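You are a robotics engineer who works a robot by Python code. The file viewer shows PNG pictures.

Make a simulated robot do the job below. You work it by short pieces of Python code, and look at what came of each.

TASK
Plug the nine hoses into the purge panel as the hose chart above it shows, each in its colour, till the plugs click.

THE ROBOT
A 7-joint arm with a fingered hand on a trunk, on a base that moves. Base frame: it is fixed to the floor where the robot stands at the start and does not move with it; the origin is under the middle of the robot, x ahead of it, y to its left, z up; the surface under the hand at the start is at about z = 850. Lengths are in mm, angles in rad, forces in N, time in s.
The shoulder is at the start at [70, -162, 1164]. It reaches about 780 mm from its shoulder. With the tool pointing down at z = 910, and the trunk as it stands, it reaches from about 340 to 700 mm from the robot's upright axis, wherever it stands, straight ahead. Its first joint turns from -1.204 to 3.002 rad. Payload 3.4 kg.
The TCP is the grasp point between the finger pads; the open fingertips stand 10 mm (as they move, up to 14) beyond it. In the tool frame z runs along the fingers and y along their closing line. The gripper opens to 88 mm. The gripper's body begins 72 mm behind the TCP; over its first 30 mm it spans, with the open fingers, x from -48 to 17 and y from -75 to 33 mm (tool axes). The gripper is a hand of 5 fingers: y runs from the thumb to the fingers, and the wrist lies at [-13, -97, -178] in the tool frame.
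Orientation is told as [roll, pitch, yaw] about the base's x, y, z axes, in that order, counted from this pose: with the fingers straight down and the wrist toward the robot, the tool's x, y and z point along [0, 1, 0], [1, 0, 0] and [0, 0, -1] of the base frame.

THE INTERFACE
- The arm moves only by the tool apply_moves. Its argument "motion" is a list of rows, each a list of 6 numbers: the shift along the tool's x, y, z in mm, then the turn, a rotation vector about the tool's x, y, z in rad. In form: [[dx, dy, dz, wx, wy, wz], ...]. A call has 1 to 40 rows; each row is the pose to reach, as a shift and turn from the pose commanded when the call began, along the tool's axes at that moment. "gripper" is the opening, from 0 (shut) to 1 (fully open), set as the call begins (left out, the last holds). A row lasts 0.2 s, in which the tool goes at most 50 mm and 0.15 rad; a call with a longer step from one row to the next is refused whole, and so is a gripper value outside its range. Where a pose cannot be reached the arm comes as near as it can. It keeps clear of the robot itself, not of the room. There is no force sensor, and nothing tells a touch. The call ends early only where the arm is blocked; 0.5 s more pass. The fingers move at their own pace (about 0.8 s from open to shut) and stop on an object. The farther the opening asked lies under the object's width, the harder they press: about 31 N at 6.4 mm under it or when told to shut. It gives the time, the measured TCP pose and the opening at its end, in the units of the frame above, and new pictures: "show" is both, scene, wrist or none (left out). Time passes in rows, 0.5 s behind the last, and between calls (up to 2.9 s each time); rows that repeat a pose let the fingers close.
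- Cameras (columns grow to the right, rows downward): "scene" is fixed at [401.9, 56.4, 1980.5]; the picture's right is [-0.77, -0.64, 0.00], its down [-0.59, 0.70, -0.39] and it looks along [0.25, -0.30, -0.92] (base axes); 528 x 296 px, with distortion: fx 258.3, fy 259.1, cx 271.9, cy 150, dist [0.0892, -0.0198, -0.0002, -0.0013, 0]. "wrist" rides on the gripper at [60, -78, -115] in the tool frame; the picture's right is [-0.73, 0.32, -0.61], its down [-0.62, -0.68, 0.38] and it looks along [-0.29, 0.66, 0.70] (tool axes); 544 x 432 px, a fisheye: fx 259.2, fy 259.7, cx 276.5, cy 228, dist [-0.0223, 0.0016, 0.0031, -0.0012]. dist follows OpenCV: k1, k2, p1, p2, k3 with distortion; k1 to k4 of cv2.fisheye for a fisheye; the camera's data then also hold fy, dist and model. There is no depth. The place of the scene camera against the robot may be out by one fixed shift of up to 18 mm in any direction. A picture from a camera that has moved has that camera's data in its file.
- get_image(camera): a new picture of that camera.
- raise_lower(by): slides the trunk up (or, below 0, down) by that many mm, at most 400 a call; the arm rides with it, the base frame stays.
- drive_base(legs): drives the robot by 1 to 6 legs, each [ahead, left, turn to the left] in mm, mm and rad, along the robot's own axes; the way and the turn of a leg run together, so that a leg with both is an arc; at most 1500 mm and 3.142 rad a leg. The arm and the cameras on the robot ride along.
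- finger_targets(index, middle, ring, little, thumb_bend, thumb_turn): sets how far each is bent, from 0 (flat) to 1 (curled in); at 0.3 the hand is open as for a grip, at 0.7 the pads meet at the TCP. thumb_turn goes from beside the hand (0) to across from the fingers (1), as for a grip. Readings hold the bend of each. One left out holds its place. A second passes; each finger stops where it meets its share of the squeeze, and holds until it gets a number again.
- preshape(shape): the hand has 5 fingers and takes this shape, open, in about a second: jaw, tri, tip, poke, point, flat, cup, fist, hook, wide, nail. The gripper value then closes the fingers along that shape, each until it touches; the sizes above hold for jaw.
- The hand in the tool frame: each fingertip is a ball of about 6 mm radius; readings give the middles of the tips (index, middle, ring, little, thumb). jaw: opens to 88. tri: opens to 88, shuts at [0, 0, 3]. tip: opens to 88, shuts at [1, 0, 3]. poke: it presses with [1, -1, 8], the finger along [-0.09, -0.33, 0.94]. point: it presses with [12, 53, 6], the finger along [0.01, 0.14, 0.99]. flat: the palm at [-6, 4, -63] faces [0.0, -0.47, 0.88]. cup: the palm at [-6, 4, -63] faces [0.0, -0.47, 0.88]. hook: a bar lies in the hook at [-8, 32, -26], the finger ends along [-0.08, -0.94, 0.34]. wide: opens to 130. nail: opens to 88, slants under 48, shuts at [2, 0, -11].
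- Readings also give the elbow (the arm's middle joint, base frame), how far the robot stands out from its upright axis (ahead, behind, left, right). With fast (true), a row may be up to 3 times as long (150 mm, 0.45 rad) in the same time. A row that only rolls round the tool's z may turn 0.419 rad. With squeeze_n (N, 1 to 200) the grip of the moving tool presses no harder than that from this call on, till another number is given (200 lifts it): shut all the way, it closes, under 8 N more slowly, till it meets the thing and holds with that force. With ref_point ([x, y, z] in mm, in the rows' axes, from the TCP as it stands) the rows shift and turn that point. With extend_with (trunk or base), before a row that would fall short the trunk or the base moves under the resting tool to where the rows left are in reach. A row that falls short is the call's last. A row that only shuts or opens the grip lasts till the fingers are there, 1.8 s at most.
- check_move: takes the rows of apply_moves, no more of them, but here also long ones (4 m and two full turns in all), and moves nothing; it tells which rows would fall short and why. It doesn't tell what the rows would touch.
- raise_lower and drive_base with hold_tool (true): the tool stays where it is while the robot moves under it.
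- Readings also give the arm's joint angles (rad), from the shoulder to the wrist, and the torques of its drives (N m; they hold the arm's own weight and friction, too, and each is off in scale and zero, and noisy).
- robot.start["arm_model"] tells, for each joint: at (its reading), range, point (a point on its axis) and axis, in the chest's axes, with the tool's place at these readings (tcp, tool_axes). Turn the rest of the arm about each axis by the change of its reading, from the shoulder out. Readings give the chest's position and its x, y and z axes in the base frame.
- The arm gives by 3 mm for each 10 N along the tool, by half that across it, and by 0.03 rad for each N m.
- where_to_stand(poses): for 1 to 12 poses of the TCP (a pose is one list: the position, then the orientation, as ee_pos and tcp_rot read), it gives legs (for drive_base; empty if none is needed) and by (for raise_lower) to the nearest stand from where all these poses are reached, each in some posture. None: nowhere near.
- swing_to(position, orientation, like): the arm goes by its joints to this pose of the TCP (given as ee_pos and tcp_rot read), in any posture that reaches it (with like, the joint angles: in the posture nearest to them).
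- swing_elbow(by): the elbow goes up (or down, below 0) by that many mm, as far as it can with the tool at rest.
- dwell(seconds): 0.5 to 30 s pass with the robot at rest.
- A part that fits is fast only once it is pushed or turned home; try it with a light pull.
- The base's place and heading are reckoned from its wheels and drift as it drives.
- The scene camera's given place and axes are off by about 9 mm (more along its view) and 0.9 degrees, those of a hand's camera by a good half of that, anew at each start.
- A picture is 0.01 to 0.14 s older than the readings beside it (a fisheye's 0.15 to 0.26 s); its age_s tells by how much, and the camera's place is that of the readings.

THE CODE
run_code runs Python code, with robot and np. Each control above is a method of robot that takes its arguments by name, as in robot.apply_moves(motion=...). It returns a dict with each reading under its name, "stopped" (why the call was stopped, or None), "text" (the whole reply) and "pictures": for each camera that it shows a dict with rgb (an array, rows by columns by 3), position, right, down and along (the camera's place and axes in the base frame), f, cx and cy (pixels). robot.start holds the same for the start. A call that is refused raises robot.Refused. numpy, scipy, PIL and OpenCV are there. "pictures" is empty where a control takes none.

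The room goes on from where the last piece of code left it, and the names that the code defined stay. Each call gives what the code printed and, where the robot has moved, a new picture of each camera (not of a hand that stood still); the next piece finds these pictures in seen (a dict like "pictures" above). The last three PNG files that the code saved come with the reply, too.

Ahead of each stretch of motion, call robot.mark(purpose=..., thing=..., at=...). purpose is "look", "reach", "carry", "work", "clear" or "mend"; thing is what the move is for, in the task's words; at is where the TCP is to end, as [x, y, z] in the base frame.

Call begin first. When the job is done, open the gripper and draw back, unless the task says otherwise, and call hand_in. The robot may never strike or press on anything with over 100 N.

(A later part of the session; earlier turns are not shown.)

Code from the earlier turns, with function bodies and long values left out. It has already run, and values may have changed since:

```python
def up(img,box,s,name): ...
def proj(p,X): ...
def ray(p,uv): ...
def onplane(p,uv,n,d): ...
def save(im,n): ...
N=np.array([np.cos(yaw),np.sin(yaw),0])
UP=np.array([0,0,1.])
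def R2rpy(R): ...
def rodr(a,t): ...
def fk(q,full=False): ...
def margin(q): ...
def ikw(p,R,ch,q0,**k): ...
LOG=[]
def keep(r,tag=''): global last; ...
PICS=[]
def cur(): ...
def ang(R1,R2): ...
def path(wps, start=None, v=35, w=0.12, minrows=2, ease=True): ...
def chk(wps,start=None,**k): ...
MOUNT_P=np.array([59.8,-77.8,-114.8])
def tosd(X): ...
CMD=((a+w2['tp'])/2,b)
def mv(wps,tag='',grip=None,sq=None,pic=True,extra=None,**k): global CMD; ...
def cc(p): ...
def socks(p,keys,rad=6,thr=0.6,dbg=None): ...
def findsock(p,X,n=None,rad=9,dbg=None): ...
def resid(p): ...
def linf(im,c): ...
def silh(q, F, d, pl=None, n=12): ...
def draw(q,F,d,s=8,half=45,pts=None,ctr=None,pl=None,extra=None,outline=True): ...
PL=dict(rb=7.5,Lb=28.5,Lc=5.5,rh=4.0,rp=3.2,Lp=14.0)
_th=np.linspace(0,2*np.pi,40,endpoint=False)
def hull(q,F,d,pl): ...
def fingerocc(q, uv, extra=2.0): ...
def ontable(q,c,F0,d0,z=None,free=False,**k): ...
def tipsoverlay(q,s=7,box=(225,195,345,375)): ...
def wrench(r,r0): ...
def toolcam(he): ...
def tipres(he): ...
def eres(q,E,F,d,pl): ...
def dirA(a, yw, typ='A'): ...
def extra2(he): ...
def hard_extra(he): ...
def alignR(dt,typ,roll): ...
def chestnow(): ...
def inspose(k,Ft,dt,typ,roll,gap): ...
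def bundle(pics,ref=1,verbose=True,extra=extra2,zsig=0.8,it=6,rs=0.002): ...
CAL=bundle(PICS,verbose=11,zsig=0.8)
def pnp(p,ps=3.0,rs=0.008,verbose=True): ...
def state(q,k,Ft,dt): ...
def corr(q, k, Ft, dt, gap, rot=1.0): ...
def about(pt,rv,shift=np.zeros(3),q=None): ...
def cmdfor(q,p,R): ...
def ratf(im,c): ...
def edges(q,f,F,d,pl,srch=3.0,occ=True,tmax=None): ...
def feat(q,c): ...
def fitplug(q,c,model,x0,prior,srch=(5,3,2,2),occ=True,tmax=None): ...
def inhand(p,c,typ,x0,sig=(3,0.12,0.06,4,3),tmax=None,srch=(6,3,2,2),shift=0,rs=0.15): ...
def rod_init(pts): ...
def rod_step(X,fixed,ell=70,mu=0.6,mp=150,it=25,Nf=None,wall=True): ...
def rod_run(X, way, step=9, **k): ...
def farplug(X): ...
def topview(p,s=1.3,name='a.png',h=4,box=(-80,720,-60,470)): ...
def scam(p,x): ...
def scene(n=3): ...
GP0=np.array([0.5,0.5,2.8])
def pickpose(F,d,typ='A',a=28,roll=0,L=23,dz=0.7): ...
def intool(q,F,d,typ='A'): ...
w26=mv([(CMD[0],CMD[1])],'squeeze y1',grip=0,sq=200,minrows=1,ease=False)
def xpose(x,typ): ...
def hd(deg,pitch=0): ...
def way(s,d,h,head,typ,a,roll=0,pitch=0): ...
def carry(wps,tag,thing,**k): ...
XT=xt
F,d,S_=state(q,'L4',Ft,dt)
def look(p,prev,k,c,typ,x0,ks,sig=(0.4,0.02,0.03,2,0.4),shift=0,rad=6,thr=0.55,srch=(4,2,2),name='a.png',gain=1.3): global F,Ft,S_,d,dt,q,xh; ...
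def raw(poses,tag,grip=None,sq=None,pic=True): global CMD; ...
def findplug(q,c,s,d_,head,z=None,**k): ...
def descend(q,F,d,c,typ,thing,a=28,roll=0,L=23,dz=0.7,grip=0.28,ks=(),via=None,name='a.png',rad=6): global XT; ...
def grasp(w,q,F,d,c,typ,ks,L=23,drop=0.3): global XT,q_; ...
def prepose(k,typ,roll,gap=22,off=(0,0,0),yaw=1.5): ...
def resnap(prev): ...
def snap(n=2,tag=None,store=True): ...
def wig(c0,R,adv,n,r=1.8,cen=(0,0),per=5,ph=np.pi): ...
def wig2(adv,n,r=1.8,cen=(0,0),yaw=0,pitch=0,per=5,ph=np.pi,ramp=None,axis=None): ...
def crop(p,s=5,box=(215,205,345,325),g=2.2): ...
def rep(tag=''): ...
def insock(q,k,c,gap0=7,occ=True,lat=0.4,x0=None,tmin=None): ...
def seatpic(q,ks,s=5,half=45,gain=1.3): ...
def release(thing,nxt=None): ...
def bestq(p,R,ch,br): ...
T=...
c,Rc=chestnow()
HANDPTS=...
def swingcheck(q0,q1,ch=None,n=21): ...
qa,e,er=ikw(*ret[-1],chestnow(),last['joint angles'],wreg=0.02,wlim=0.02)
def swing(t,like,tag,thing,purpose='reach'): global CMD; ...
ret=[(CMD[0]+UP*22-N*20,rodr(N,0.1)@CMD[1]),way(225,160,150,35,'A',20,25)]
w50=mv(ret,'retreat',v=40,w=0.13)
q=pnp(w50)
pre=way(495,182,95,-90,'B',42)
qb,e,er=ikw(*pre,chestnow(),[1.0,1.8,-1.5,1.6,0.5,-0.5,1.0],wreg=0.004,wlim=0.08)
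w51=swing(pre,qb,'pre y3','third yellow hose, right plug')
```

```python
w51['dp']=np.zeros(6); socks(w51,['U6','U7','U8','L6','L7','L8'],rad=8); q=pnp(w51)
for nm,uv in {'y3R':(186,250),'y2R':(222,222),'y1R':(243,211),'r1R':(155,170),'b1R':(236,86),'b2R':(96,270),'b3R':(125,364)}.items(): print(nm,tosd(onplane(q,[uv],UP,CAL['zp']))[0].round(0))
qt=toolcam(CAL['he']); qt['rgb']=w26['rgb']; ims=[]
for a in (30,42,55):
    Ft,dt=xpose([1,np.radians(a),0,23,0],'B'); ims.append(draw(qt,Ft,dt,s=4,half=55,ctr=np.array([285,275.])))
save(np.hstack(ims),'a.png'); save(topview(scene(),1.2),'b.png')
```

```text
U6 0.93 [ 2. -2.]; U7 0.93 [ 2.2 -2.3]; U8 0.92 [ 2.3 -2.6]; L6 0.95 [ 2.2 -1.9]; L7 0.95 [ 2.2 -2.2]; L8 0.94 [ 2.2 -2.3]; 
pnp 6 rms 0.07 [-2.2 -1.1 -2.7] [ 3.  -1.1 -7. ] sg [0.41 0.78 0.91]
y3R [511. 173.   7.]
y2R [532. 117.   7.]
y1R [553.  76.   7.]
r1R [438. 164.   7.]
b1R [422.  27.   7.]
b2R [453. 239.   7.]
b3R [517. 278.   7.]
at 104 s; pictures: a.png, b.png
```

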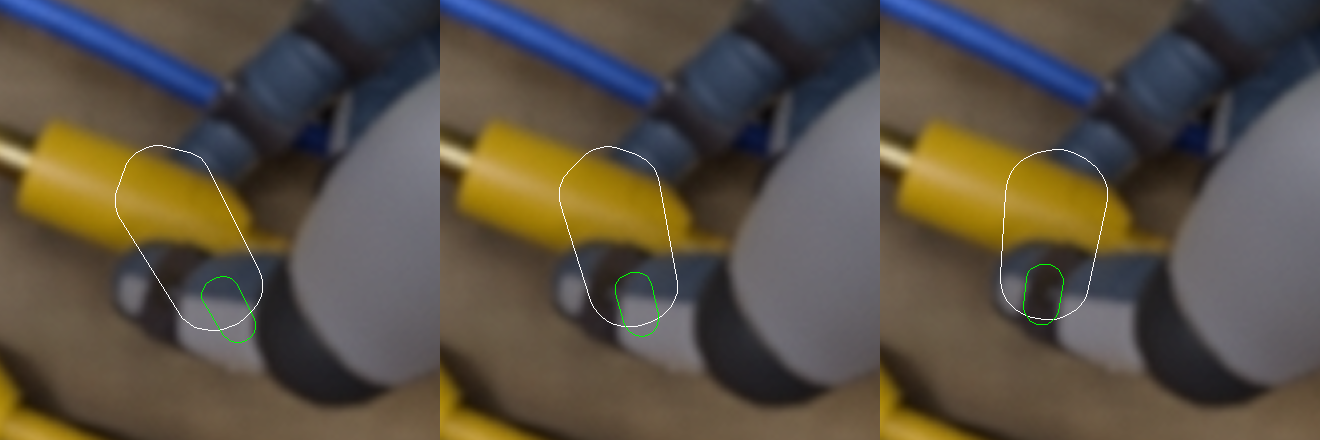

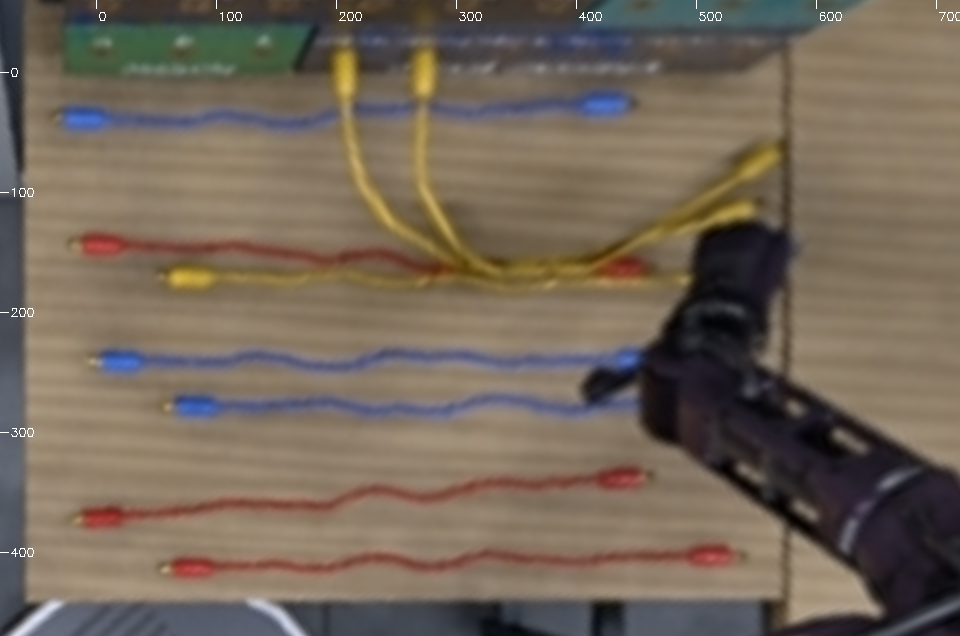

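```python
ROD=dict(ell=105,mu=0.5,mp=60)
X=rod_init([(528,173),(59,170)]); X,tr=rod_run(X,[(508,173,7.5,-90),(490,215,45,-85),(440,260,85,-65),(360,190,100,-25),(325,100,72,-3),(322,42,57,0)],**ROD); print(farplug(X),X[6::4].round().astype(int).tolist())
F,d,E=findplug(q,'y',528,173,-90); a_=draw(q,F,d,s=6,half=40,pts=E[:,:2]); save(a_,'b.png')
def fingerocc(q,uv,extra=1.5):
    v=ray(q,uv); occ=np.zeros(len(v),bool)
    for i,dirv in ((4,np.array([0,-0.62,-0.78])),(0,np.array([0.1,0.62,-0.78]))):
        if i==0 and q.get('typ')=='B': continue
        for t,r in ((0,6),(4,6.5),(8,7.5),(13,8.5),(19,9),(26,10),(34,11),(44,13)):
            X=q['tp']+q['tR']@(q['tips'][i]+dirv*t); w=X-q['position']
            occ|=np.linalg.norm(np.cross(v,w),axis=1)<r+extra
    return occ
w52,q,F,d=descend(q,F,d,'y','B','third yellow hose, right plug',a=47,L=19,dz=1.0,grip=0.3,ks=['U6','U7','U8','L6','L7','L8'])
```

```text
(array([ 47., 117.,   8.]), 45) [[312, 128, 39], [283, 177, 17], [232, 208, 5], [171, 208, 3], [116, 181, 4], [70, 140, 6]]
plug face [524.7 171.8   7.4] head -86.2 rb 7.67 76 0.14 [0.14 0.24 0.01]
down rows 7 stopped None err [ 1.   0.6 -0.9] [-0.6  1.4 -0.5] [ 0.006 -0.001  0.001] gap 25.8 q [0.679, 1.831, -1.843, 1.789, 0.054, -0.955, 1.58] t 106.6
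U6 0.94 [ 2.3 -0.7]; U7 0.94 [ 2.2 -1. ]; U8 0.93 [ 2.  -1.1]; L6 0.93 [ 2.8 -1.3]; L7 0.92 [ 2.5 -1.6]; L8 0.89 [ 2.4 -1.6]; 
pnp 6 rms 0.05 [-3.4 -2.9 -4.2] [ 0.3  3.8 -9.3] sg [0.72 0.79 0.76]
[525.4 175.2   7.4] 7.72 63 0.16
in tool y -1.8 tilt 46.9 yaw -3.6 len 19.8 drop -0.4
at 107 s; pictures: scene, wrist, b.png, a.png
```

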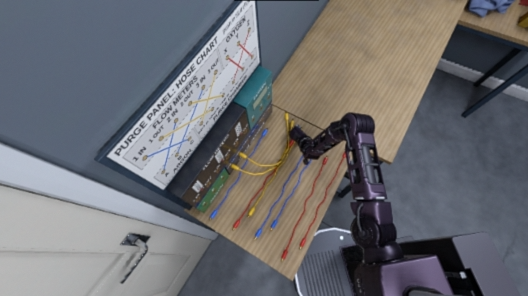

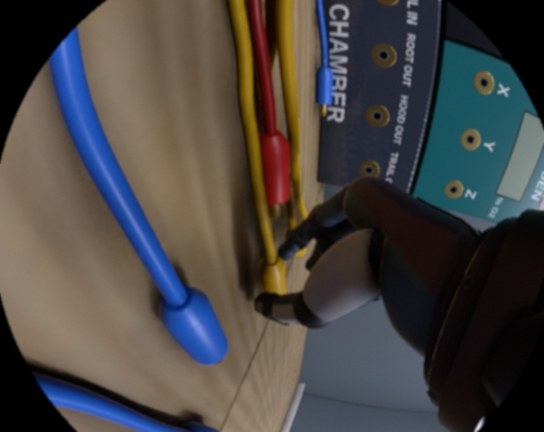

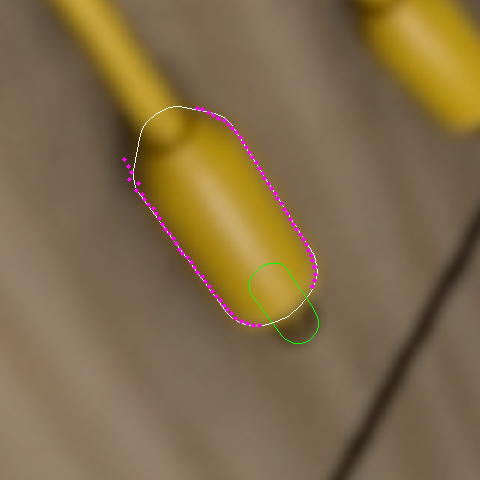

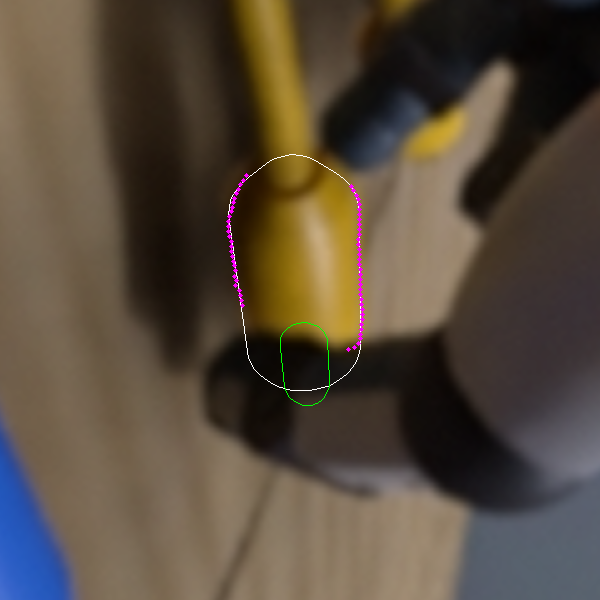

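```python
def inhand(p,c,typ,x0,sig=(3,0.12,0.06,4,3),tmax=None,srch=(6,3,2,2),shift=0,rs=0.15):
    q=toolcam(CAL['he']); q['rgb']=p['rgb']; q['typ']=typ; s_=1 if typ=='A' else -1
    tp=p.get('tips'); th=np.array([0.3-s_*shift,-12.5,2.8]) if tp is None else np.array([tp[4][0],tp[4][1]-0.5,2.8])
    q['tips']=np.array([[0.5,13.5,2.8]]*4+[th]); x0=np.r_[np.array(x0,float)[:5],PL['rb']]
    def model(x):
        F,d=xpose(x,typ); return F,d,dict(PL,rb=x[5])
    x,E,e,sg=fitplug(q,c,model,x0,lambda x:(x-x0)/np.r_[sig,rs],srch=srch,tmax=tmax)
    F,d,_=model(x); print('inhand y %.1f tilt %.1f yaw %.1f len %.1f drop %.1f rb %.2f'%(x[0],*np.degrees(x[1:3]),x[3],x[4],x[5]),len(E),round(e,2),None if sg is None else (sg[:5]*[1,57,57,1,1]).round(1))
    return x,F,d,E,e,sg,q
KB=['U6','U7','U8','L6','L7']
mv([(CMD[0]+UP*0.8-CMD[1][:,1]*1.0,CMD[1])],'close',grip=0,sq=5,minrows=2,ease=False); w53=PICS[-1]
x0=XT.copy(); x0[0]=0.5; x0[2]=0; x0[4]=0.3
xh,Ft,dt,E,e,sg,qt=inhand(w53,'y','B',x0,sig=(1,0.02,0.08,1.5,1.5)); print(last['fingertips'][::4])
save(np.clip(draw(qt,Ft,dt,s=8,half=40,pts=E[:,:2])*1.5,0,255).astype(np.uint8),'a.png')
```

```text
close rows 2 stopped None err [-0.9  0.2  0. ] [ 0.6 -0.5 -0.9] [ 0.006 -0.003  0.   ] gap 7.5 q [0.677, 1.834, -1.845, 1.791, 0.051, -0.955, 1.583] t 108.2
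inhand y -0.6 tilt 47.3 yaw -0.2 len 19.4 drop 2.9 rb 8.04 59 0.1 [0.8 0.9 2.1 1.2 0.4]
[[1.0, 8.7, 3.7], [-0.9, -12.8, 2.8]]
at 108 s; pictures: scene, wrist, a.png
```

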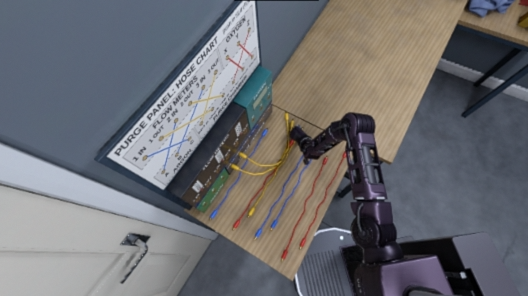

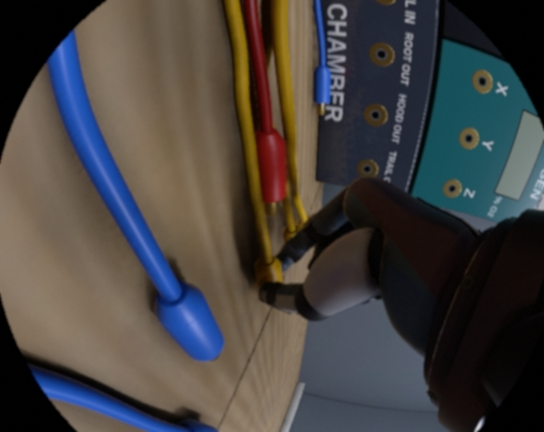

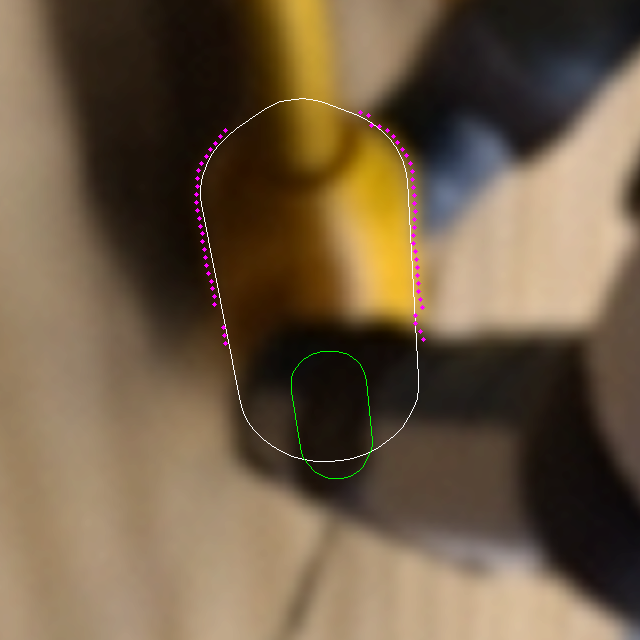

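```python
w53['dp']=w52['dp'].copy(); socks(w53,KB,rad=5); q3=pnp(w53); print('moved',tosd(q3['tp'])-tosd(q['tp']),'pinch h',tosd(q3['tp']+q3['tR']@GP0))
def rearring(qt,F,d): 
    e1=np.cross(d,[0.1,0.2,0.97]); e1/=np.linalg.norm(e1); e2=np.cross(d,e1); return F-d*34+3.8*(np.outer(np.cos(_th[::4]),e1)+np.outer(np.sin(_th[::4]),e2))
qa=toolcam(CAL['he']); qa['rgb']=w52['rgb']; Fa,da=xpose(XT,'B')
x1=XT.copy(); x1[0]=0;x1[2]=0;x1[4]=1.5; Fb,db=xpose(x1,'B'); g=lambda im:(255*(im/255.)**0.55).astype(np.uint8)
c=np.array([275,272.])
save(np.hstack([g(draw(qa,Fa,da,s=8,half=36,ctr=c,extra=rearring(qa,Fa,da))),g(draw(qt,Fb,db,s=8,half=36,ctr=c,extra=rearring(qt,Fb,db)))]),'a.png')
```

```text
U6 0.94 [-1.   1.1]; U7 0.94 [-1.2  1. ]; U8 0.93 [-1.2  0.8]; L6 0.93 [-1.2  1.1]; L7 0.91 [-1.4  1.1]; 
pnp 5 rms 0.06 [-2.9 -1.7 -3.4] [-0.6  1.2 -8.5] sg [1.03 0.8  0.96]
moved [0.567 0.115 1.605] pinch h [506.014 173.038   8.599]
at 108 s; pictures: a.png
```

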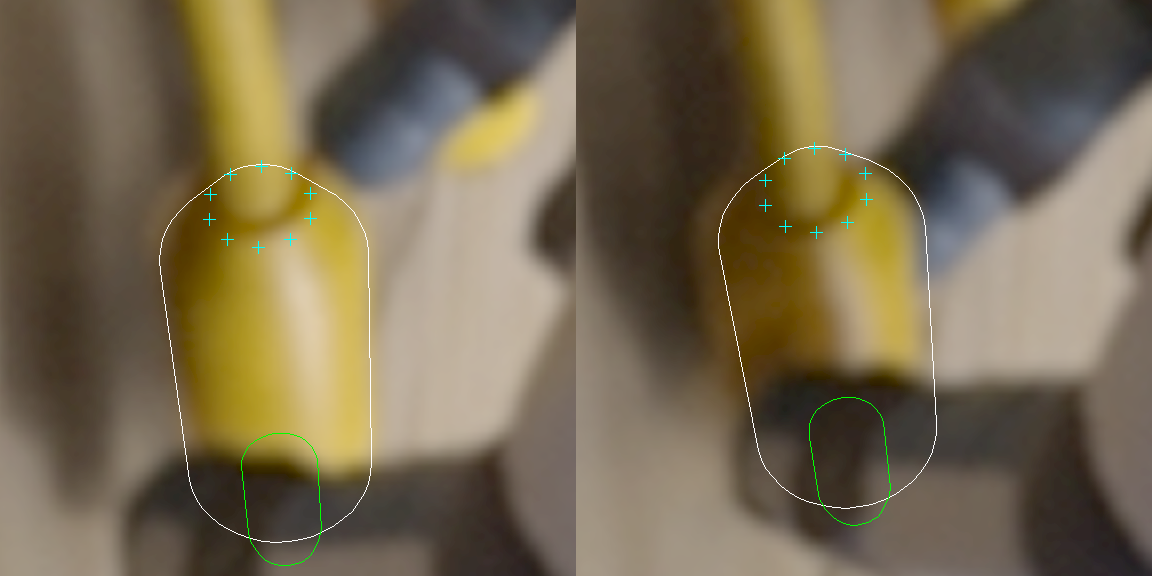

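```python
XH=np.array([-1.0,np.radians(47),0.0,19.5,1.3]); Ft,dt=xpose(XH,'B'); t=inspose('L5',Ft,dt,'B',0,27)
wps=[way(500,195,40,-87,'B',47),way(450,255,85,-65,'B',47),way(365,190,105,-25,'B',47),way(326,100,75,-3,'B',47),(t[0]+UP*2,t[1])]
w54=carry(wps,'pre L5','third yellow hose, plug for TRAIL IN',v=36,w=0.13,grip=0,sq=12)
w54['dp']=np.zeros(6)
def look(p,prev,k,c,typ,x0,ks,sig=(0.4,0.02,0.03,2,0.4),shift=0,rad=6,thr=0.55,srch=(4,2,2),name='a.png',gain=1.3):
    global q,Ft,dt,F,d,S_,xh
    if prev is not None and 'dp' in prev: p['dp']=prev['dp'].copy()
    socks(p,ks,rad=rad,thr=thr); q=pnp(p)
    xh,Ft,dt,E,e,sg,qt=inhand(p,c,typ,x0,sig=sig,shift=shift,srch=srch); F,d,S_=state(q,k,Ft,dt)
    if name:
        im=draw(q,F,d,s=6 if typ=='A' else 7,half=50 if typ=='A' else 40,ctr=proj(q,F if typ=='A' else F-d*12)[0],extra=[S_] if typ=='A' else np.vstack([[S_],rearring(q,F,d)]),pts=E[:,:2])
        save((255*(im/255.)**0.7).astype(np.uint8),name)
look(w54,None,'L5','y','B',XH,['U3','U4','U5','U6','U7','L6','L7'],rad=8,sig=(1,0.02,0.08,1.0,0.5),srch=(5,3,2,2))
```

```text
settling [0.22, 0.23, 0.43, 0.57, 0.09, 0.13]
pre L5 rows 16 stopped None err [-1.9 -0.5  0.4] [-0.6 -1.  -1.6] [0.001 0.004 0.001] gap 0.1 q [0.424, 1.782, -1.401, 1.386, -2.365, -0.599, 2.936] t 111.9
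U3 0 None; U4 0 None; U5 0.24 [-1.2 -2. ]; U6 0.96 [ 2.9 -6.3]; U7 0 None; L6 0.93 [ 6.1 -5.2]; L7 0 None; 
pnp 2 rms 0.02 [-1.2 -5.5 -2.3] [-2.7 -1.1 -2.5] sg [0.71 0.53 0.48]
inhand y -1.0 tilt 47.0 yaw 0.0 len 19.5 drop 1.3 rb 7.70 0 9 None
L5 tip (right,out,up) [ 6.1 16.2 -1.4] face [ 6.  30.2 -1.4] dir deg right,up [ 0.1 -0. ]
at 113 s; pictures: scene, wrist, a.png
```

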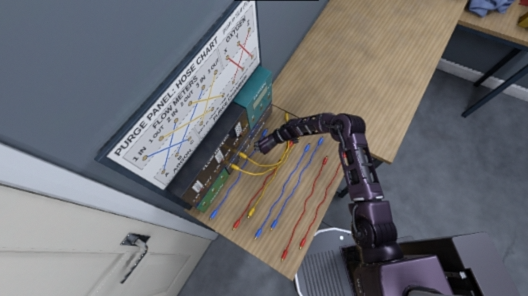

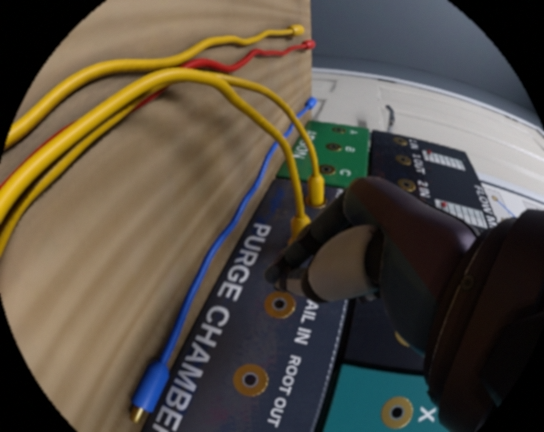

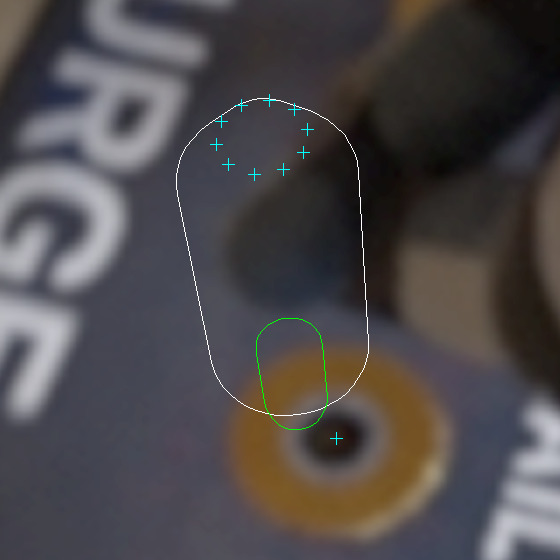

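```python
save(topview(scene(),1.2),'a.png')
def track(wps,q0,start=None,verbose=True,ch=None):
    ps=path(wps,start=start or CMD,v=30,w=0.1,ease=False); qq=np.array(q0,float); Q=[]; ch=ch or chestnow(); worst=0
    for p,R in ps:
        qq,e,er=ikw(p,R,ch,qq,wreg=0.03,wlim=0.03); Q.append(qq); worst=max(worst,e)
    Q=np.array(Q)
    if verbose: print('end',Q[-1].round(2),'margin',round(min(margin(a) for a in Q),2),'max step',np.abs(np.diff(Q,axis=0)).max().round(2),'J6',Q[:,5].min().round(2),Q[:,5].max().round(2),'err',round(worst,1))
    return Q
st=way(505,173,8,-90,'B',47); q52=LOG[[t for t,r in LOG].index('pre y3')+1][1]['joint angles']
for roll in (0,-25,-40,-55):
    t=way(322,45,57,0,'B',47,roll); print(roll,tosd(t[0]+t[1]@MOUNT_P).round(0))
    Q=track([way(500,195,40,-87,'B',47),way(450,255,85,-65,'B',47,roll*0.4),way(365,190,105,-25,'B',47,roll*0.85),way(326,100,75,-3,'B',47,roll),t],q52,start=st)
for k,(s_,h_) in {'U5':(322,163),'U1':(64,163),'U0':(0,163)}.items():
    for roll in (0,-25,-45): print(k,roll,bestq(*way(s_,22,h_,0,'B',47,roll),chestnow(),2)[1])
```

```text
0 [400. 171.  94.]
end [ 0.16  1.77 -1.23  1.35 -2.25 -0.65  2.87] margin 0.13 max step 0.21 J6 -1.01 -0.55 err 0.1
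-25 [377. 171. 123.]
end [ 0.43  1.81 -1.23  1.59 -0.69  0.08  0.98] margin 0.19 max step 0.15 J6 -1.01 0.08 err 0.0
-40 [358. 171. 136.]
end [-0.39  1.98 -0.68  1.68 -0.04 -0.17  0.47] margin 0.18 max step 0.15 J6 -1.01 -0.17 err 0.0
-55 [337. 171. 142.]
end [-0.62  2.05 -0.48  1.73  0.46 -0.41 -0.05] margin 0.19 max step 0.15 J6 -1.01 -0.41 err 0.0
U5 0 [ 0.83   1.894 -1.373  1.384 -0.037  0.573  0.562]
U5 -25 [ 0.099  2.066 -0.907  1.579 -0.132  0.25   0.644]
U5 -45 [ 0.264  1.947 -0.786  1.689  1.381 -0.556 -1.19 ]
U1 0 [ 1.259  1.485 -1.417  1.773  1.116 -0.471 -0.587]
U1 -25 [ 1.693  1.318 -1.804  1.753  1.044 -0.915 -0.649]
U1 -45 [ 1.927  1.108 -2.142  1.681  1.064 -1.121 -0.667]
U0 0 [ 1.42   1.317 -1.569  1.741  0.926 -0.546 -0.353]
U0 -25 [ 1.763  1.121 -1.918  1.67   1.027 -0.915 -0.505]
U0 -45 [ 1.895  0.9   -2.155  1.552  1.128 -1.106 -0.591]
at 116 s; pictures: a.png
```

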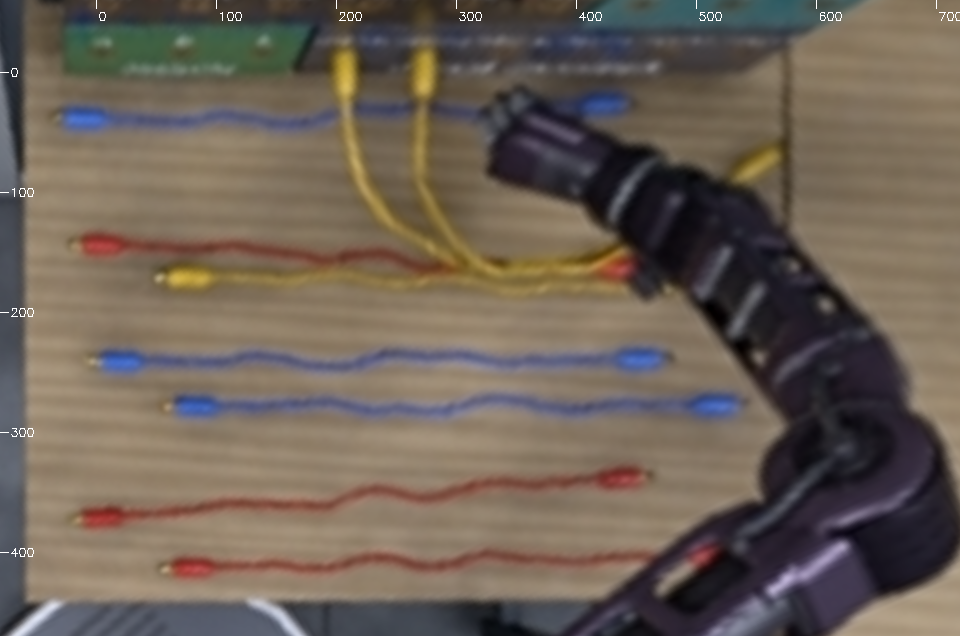

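```python
wps=[way(330,100,80,-5,'B',47),way(380,180,105,-30,'B',47),way(460,205,90,-70,'B',47),way(500,184,55,-88,'B',47)]
w55=carry(wps,'pre y3b','third yellow hose, right plug',purpose='mend',v=40,w=0.14,grip=0.3)
w55['dp']=w51['dp'].copy(); socks(w55,['U6','U7','U8','L6','L7','L8'],rad=8); q=pnp(w55)
F,d,E=findplug(q,'y',522,180,-90,srch=(10,5,3,2)); save(draw(q,F,d,s=6,half=45,pts=E[:,:2]),'a.png')
```

```text
pre y3b rows 14 stopped None err [-1.   1.6  1.6] [-0.8 -0.2 -0.4] [ 0.001  0.    -0.001] gap 25.9 q [0.553, 1.965, -1.688, 1.95, 0.131, -0.998, 1.55] t 120.9
U6 0.94 [0.6 0. ]; U7 0.94 [ 0.4 -0.4]; U8 0.92 [ 0.3 -0.7]; L6 0.94 [ 1.3 -0.3]; L7 0.91 [ 0.9 -0.8]; L8 0.94 [ 0.6 -1. ]; 
pnp 6 rms 0.07 [-4.  -2.1 -2.6] [-1.3  2.  -6.4] sg [0.55 0.84 0.96]
plug face [522.2 186.5   7.4] head -90.0 rb 7.79 89 0.25 [0.14 0.17 0.01]
at 121 s; pictures: scene, wrist, a.png
```

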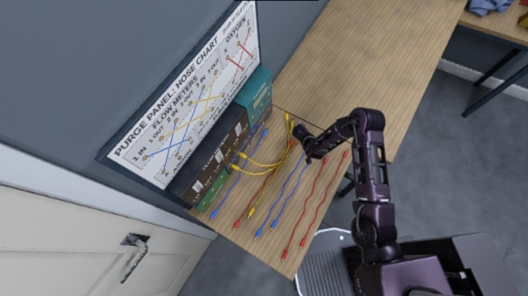

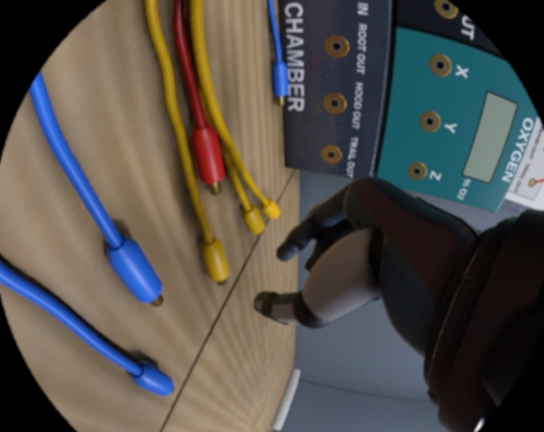

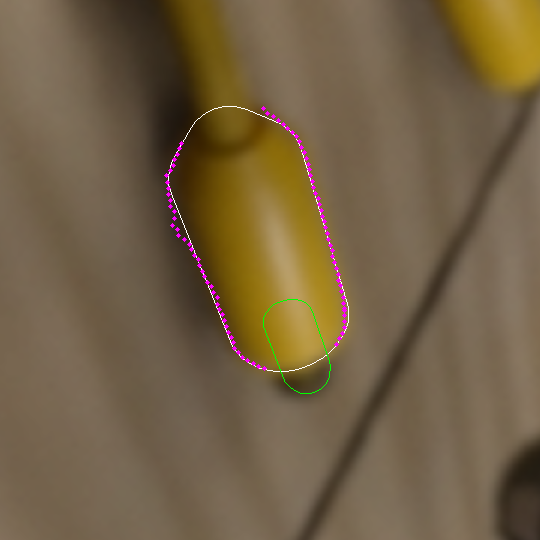

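```python
GP0=np.array([0.5,0.0,2.8]); FREE=last
w56,q,F,d=descend(q,F,d,'y','B','third yellow hose, right plug',a=47,L=20,dz=-3.0,grip=0.3,ks=['U6','U7','U8','L6','L7'])
rep(); print('pinch',tosd(q['tp']+q['tR']@GP0))
```

```text
down rows 5 stopped None err [0.3 0.1 0.1] [-0.4  0.1  1.6] [ 0.002  0.002 -0.005] gap 25.9 q [0.55, 1.812, -1.752, 1.817, 0.112, -1.018, 1.642] t 122.2
U6 0.94 [-0.6 -0.8]; U7 0.94 [-0.6 -0.7]; U8 0.93 [-0.5 -0.6]; L6 0.92 [-1.3 -0.6]; L7 0.91 [-1.1 -0.7]; 
pnp 5 rms 0.07 [-3.6 -2.1 -1.4] [-0.3  2.2 -8.6] sg [1.04 0.84 1.  ]
[521.4 189.5   7.4] 7.55 62 0.15
in tool y -2.4 tilt 46.8 yaw -4.5 len 18.9 drop -0.7
     idx [-0.7, 18.8, 3.6] thumb [0.3, -20.1, 2.7] F push,right,up [-1.4  0.5  2.6]
pinch [502.602 185.502   6.722]
at 122 s; pictures: scene, wrist, a.png
```

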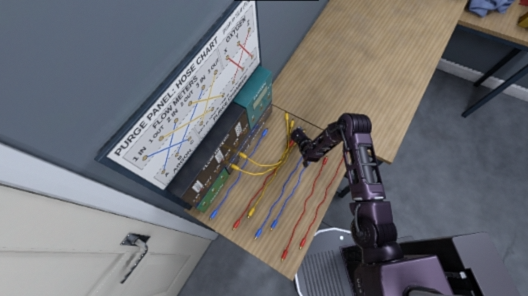

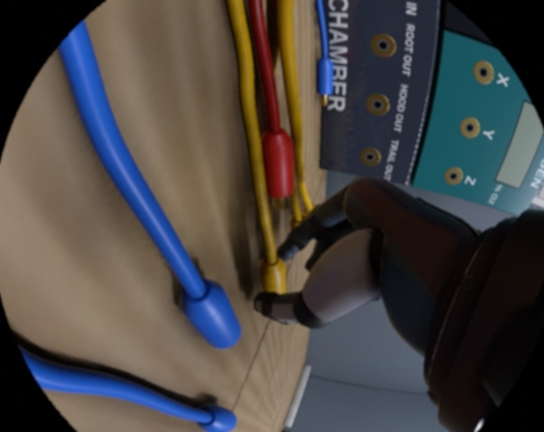

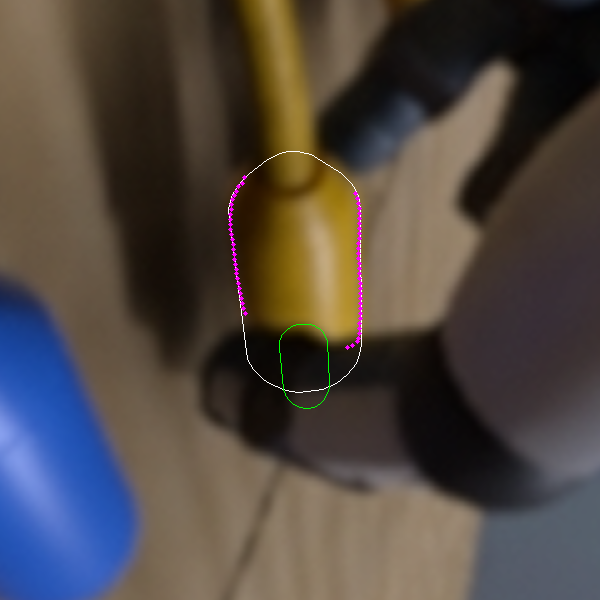

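```python
import inspect
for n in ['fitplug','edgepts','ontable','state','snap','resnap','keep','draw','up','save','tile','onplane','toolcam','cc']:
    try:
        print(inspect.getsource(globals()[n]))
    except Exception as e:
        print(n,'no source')
from PIL import Image
Image.fromarray(w56['rgb']).resize((1088,864),Image.LANCZOS).save('a.png')
sc=scene()
print(type(sc))
tv=topview(sc,1.2)
print(type(tv))
```

```text
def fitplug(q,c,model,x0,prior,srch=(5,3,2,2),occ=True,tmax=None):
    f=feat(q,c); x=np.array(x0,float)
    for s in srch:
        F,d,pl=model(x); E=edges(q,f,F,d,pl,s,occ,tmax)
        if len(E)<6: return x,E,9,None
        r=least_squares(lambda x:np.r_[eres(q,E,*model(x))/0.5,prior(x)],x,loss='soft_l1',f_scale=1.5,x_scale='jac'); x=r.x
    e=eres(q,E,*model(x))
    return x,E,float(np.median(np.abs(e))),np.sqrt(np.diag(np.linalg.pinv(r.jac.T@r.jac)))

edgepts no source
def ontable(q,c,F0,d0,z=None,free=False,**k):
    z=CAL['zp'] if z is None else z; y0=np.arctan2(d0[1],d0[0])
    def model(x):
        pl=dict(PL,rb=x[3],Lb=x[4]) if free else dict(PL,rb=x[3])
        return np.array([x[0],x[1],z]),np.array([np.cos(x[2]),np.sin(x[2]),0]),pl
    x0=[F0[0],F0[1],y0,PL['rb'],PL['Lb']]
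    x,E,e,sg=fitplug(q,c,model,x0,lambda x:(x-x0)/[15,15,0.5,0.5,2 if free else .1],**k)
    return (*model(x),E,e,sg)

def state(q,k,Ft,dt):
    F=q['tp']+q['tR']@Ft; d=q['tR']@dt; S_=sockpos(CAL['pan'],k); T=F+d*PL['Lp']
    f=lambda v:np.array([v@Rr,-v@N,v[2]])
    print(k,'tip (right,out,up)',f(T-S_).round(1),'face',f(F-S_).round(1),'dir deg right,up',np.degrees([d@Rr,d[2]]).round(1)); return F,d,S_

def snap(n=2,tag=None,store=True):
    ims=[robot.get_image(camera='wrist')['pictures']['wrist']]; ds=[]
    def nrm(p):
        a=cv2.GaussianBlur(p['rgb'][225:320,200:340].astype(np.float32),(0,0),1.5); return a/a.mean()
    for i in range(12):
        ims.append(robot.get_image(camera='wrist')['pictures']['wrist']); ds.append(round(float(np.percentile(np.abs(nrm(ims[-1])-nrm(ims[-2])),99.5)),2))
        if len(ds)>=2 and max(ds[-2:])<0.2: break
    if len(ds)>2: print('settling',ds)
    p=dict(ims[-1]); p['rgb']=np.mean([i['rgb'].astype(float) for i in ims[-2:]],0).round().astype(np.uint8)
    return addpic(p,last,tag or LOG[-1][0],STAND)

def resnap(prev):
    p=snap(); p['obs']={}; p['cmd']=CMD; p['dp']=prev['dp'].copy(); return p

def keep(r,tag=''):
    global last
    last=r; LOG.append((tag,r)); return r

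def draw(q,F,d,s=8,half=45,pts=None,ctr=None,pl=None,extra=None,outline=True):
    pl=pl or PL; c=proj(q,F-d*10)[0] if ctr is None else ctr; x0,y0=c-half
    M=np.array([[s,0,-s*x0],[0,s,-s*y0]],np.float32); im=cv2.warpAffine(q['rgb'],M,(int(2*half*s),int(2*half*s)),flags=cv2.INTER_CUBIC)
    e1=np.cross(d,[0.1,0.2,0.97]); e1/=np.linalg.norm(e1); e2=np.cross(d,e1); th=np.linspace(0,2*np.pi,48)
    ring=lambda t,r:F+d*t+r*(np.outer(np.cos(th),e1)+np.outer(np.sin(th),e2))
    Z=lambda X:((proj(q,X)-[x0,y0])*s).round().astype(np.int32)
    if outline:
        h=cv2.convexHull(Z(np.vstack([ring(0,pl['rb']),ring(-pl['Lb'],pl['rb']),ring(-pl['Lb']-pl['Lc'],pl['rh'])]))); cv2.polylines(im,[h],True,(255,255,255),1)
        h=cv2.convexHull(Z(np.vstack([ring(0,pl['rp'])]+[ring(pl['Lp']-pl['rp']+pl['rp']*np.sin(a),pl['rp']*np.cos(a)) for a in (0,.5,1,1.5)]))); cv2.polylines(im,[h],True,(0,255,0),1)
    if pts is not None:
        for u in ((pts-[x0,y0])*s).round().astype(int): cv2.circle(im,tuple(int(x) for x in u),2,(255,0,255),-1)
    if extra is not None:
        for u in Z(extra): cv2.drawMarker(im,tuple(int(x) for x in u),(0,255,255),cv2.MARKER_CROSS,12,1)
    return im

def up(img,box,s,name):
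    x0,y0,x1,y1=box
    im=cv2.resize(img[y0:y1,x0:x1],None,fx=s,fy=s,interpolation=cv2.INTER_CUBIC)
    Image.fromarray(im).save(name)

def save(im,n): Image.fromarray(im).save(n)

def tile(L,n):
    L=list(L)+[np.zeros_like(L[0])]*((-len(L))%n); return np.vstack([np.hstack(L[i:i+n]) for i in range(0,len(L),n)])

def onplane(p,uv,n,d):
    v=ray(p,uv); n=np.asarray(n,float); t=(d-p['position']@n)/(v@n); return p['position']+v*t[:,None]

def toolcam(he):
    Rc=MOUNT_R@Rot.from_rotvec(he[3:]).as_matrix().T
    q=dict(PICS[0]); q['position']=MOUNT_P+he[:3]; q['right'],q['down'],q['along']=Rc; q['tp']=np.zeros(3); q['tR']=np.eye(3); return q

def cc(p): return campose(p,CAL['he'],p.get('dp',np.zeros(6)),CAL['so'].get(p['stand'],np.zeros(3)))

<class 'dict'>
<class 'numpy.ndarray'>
at 122 s; pictures: a.png
```

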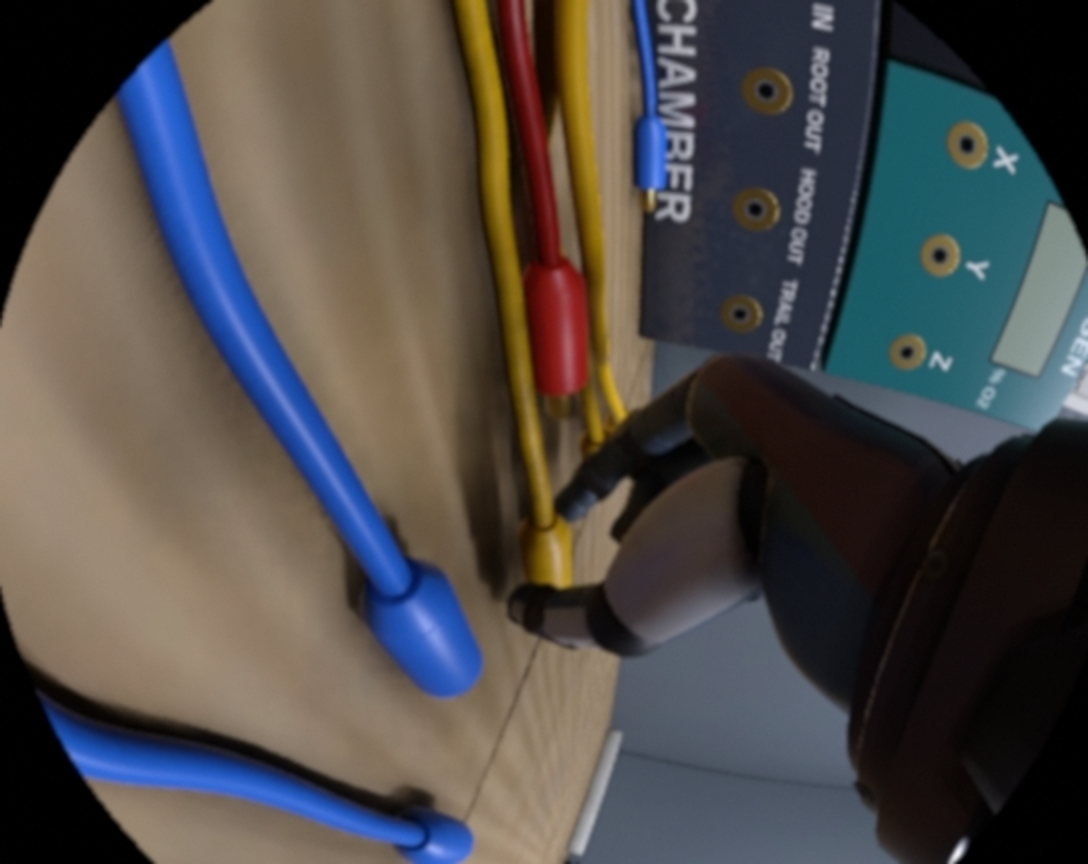

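```python
save(tv,'a.png'); print(tv.shape)
Image.fromarray(sc['rgb']).resize((1584,888),Image.LANCZOS).save('b.png')
print(last['fingertips'], last['finger_gap'])
```

```text
(636, 960, 3)
[[-0.7, 18.8, 3.6], [-6.8, -2.1, -39.8], [-20.9, -6.0, -47.2], [-29.7, -7.3, -52.8], [0.3, -20.1, 2.7]] 25.9
at 122 s; pictures: a.png, b.png
```

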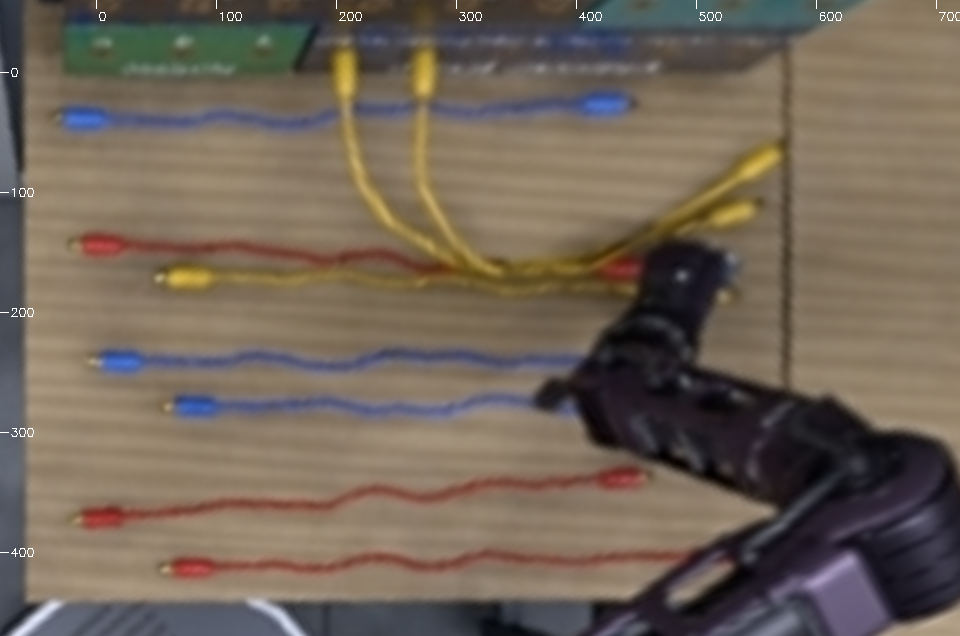

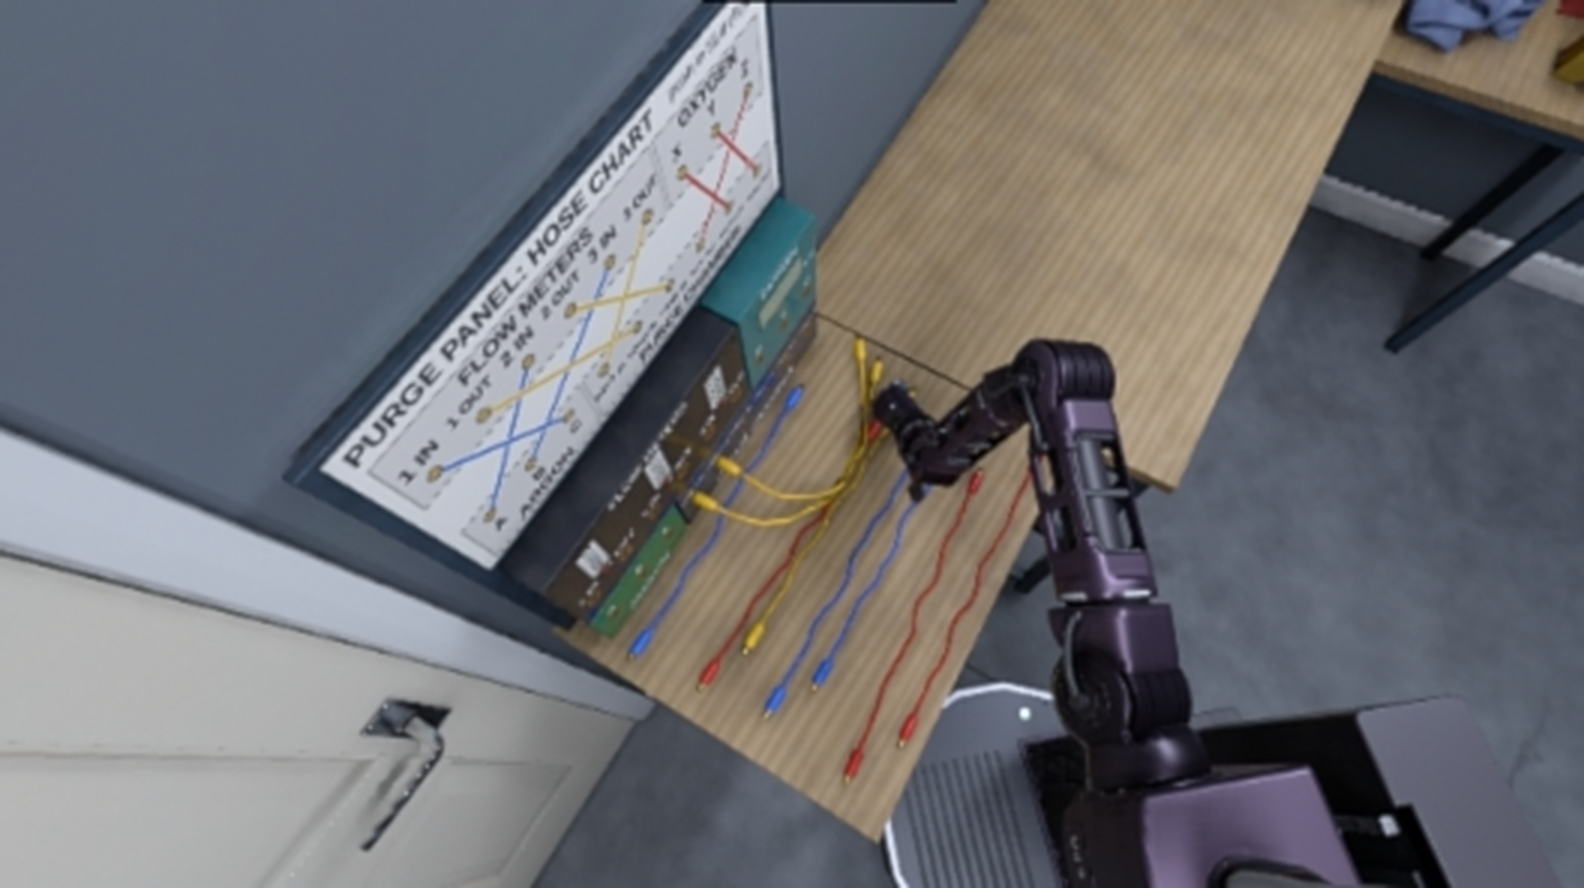

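```python
robot.mark(purpose='reach',thing='yellow hose plug for TRAIL IN',at=[float(v) for v in CMD[0]])
w57=mv([(CMD[0]+CMD[1][:,1]*(-2.0),CMD[1])],'close',grip=0,sq=5,minrows=2,ease=False)
print(last['fingertips'])
w57['dp']=w56['dp'].copy(); socks(w57,['L6','L7','L8','U6','U7','U8'],rad=6); q=pnp(w57)
xh,Ft,dt,E,e,sg,qt=inhand(w57,'y','B',[0.3,np.radians(47),0,19,0],sig=(1.5,0.05,0.08,4,2))
im=draw(qt,Ft,dt,s=8,half=45,pts=E[:,:2]); save(im,'a.png')
```

```text
close rows 2 stopped None err [-0.5  0.4 -0.1] [ 0.3 -0.5  0. ] [ 0.003 -0.002 -0.001] gap 7.2 q [0.548, 1.813, -1.758, 1.822, 0.105, -1.019, 1.649] t 123.2
[[-0.1, 11.6, 3.6], [-6.8, -2.1, -39.8], [-20.9, -6.0, -47.2], [-29.7, -7.3, -52.8], [0.4, -14.2, 3.0]]
L6 0.92 [1.5 0.7]; L7 0.91 [1.4 0.6]; L8 0.91 [1.2 0.7]; U6 0.94 [1.6 0.8]; U7 0.94 [1.4 0.8]; U8 0.92 [1.2 0.7]; 
pnp 6 rms 0.07 [-3.1 -1.5 -2.8] [ 0.5  3.6 -9.8] sg [0.74 0.84 0.8 ]
inhand y 2.2 tilt 71.6 yaw 7.7 len 19.8 drop -0.1 rb 7.26 23 0.42 [1.5 3.1 5.9 2.8 0.5]
at 123 s; pictures: scene, wrist, a.png
```

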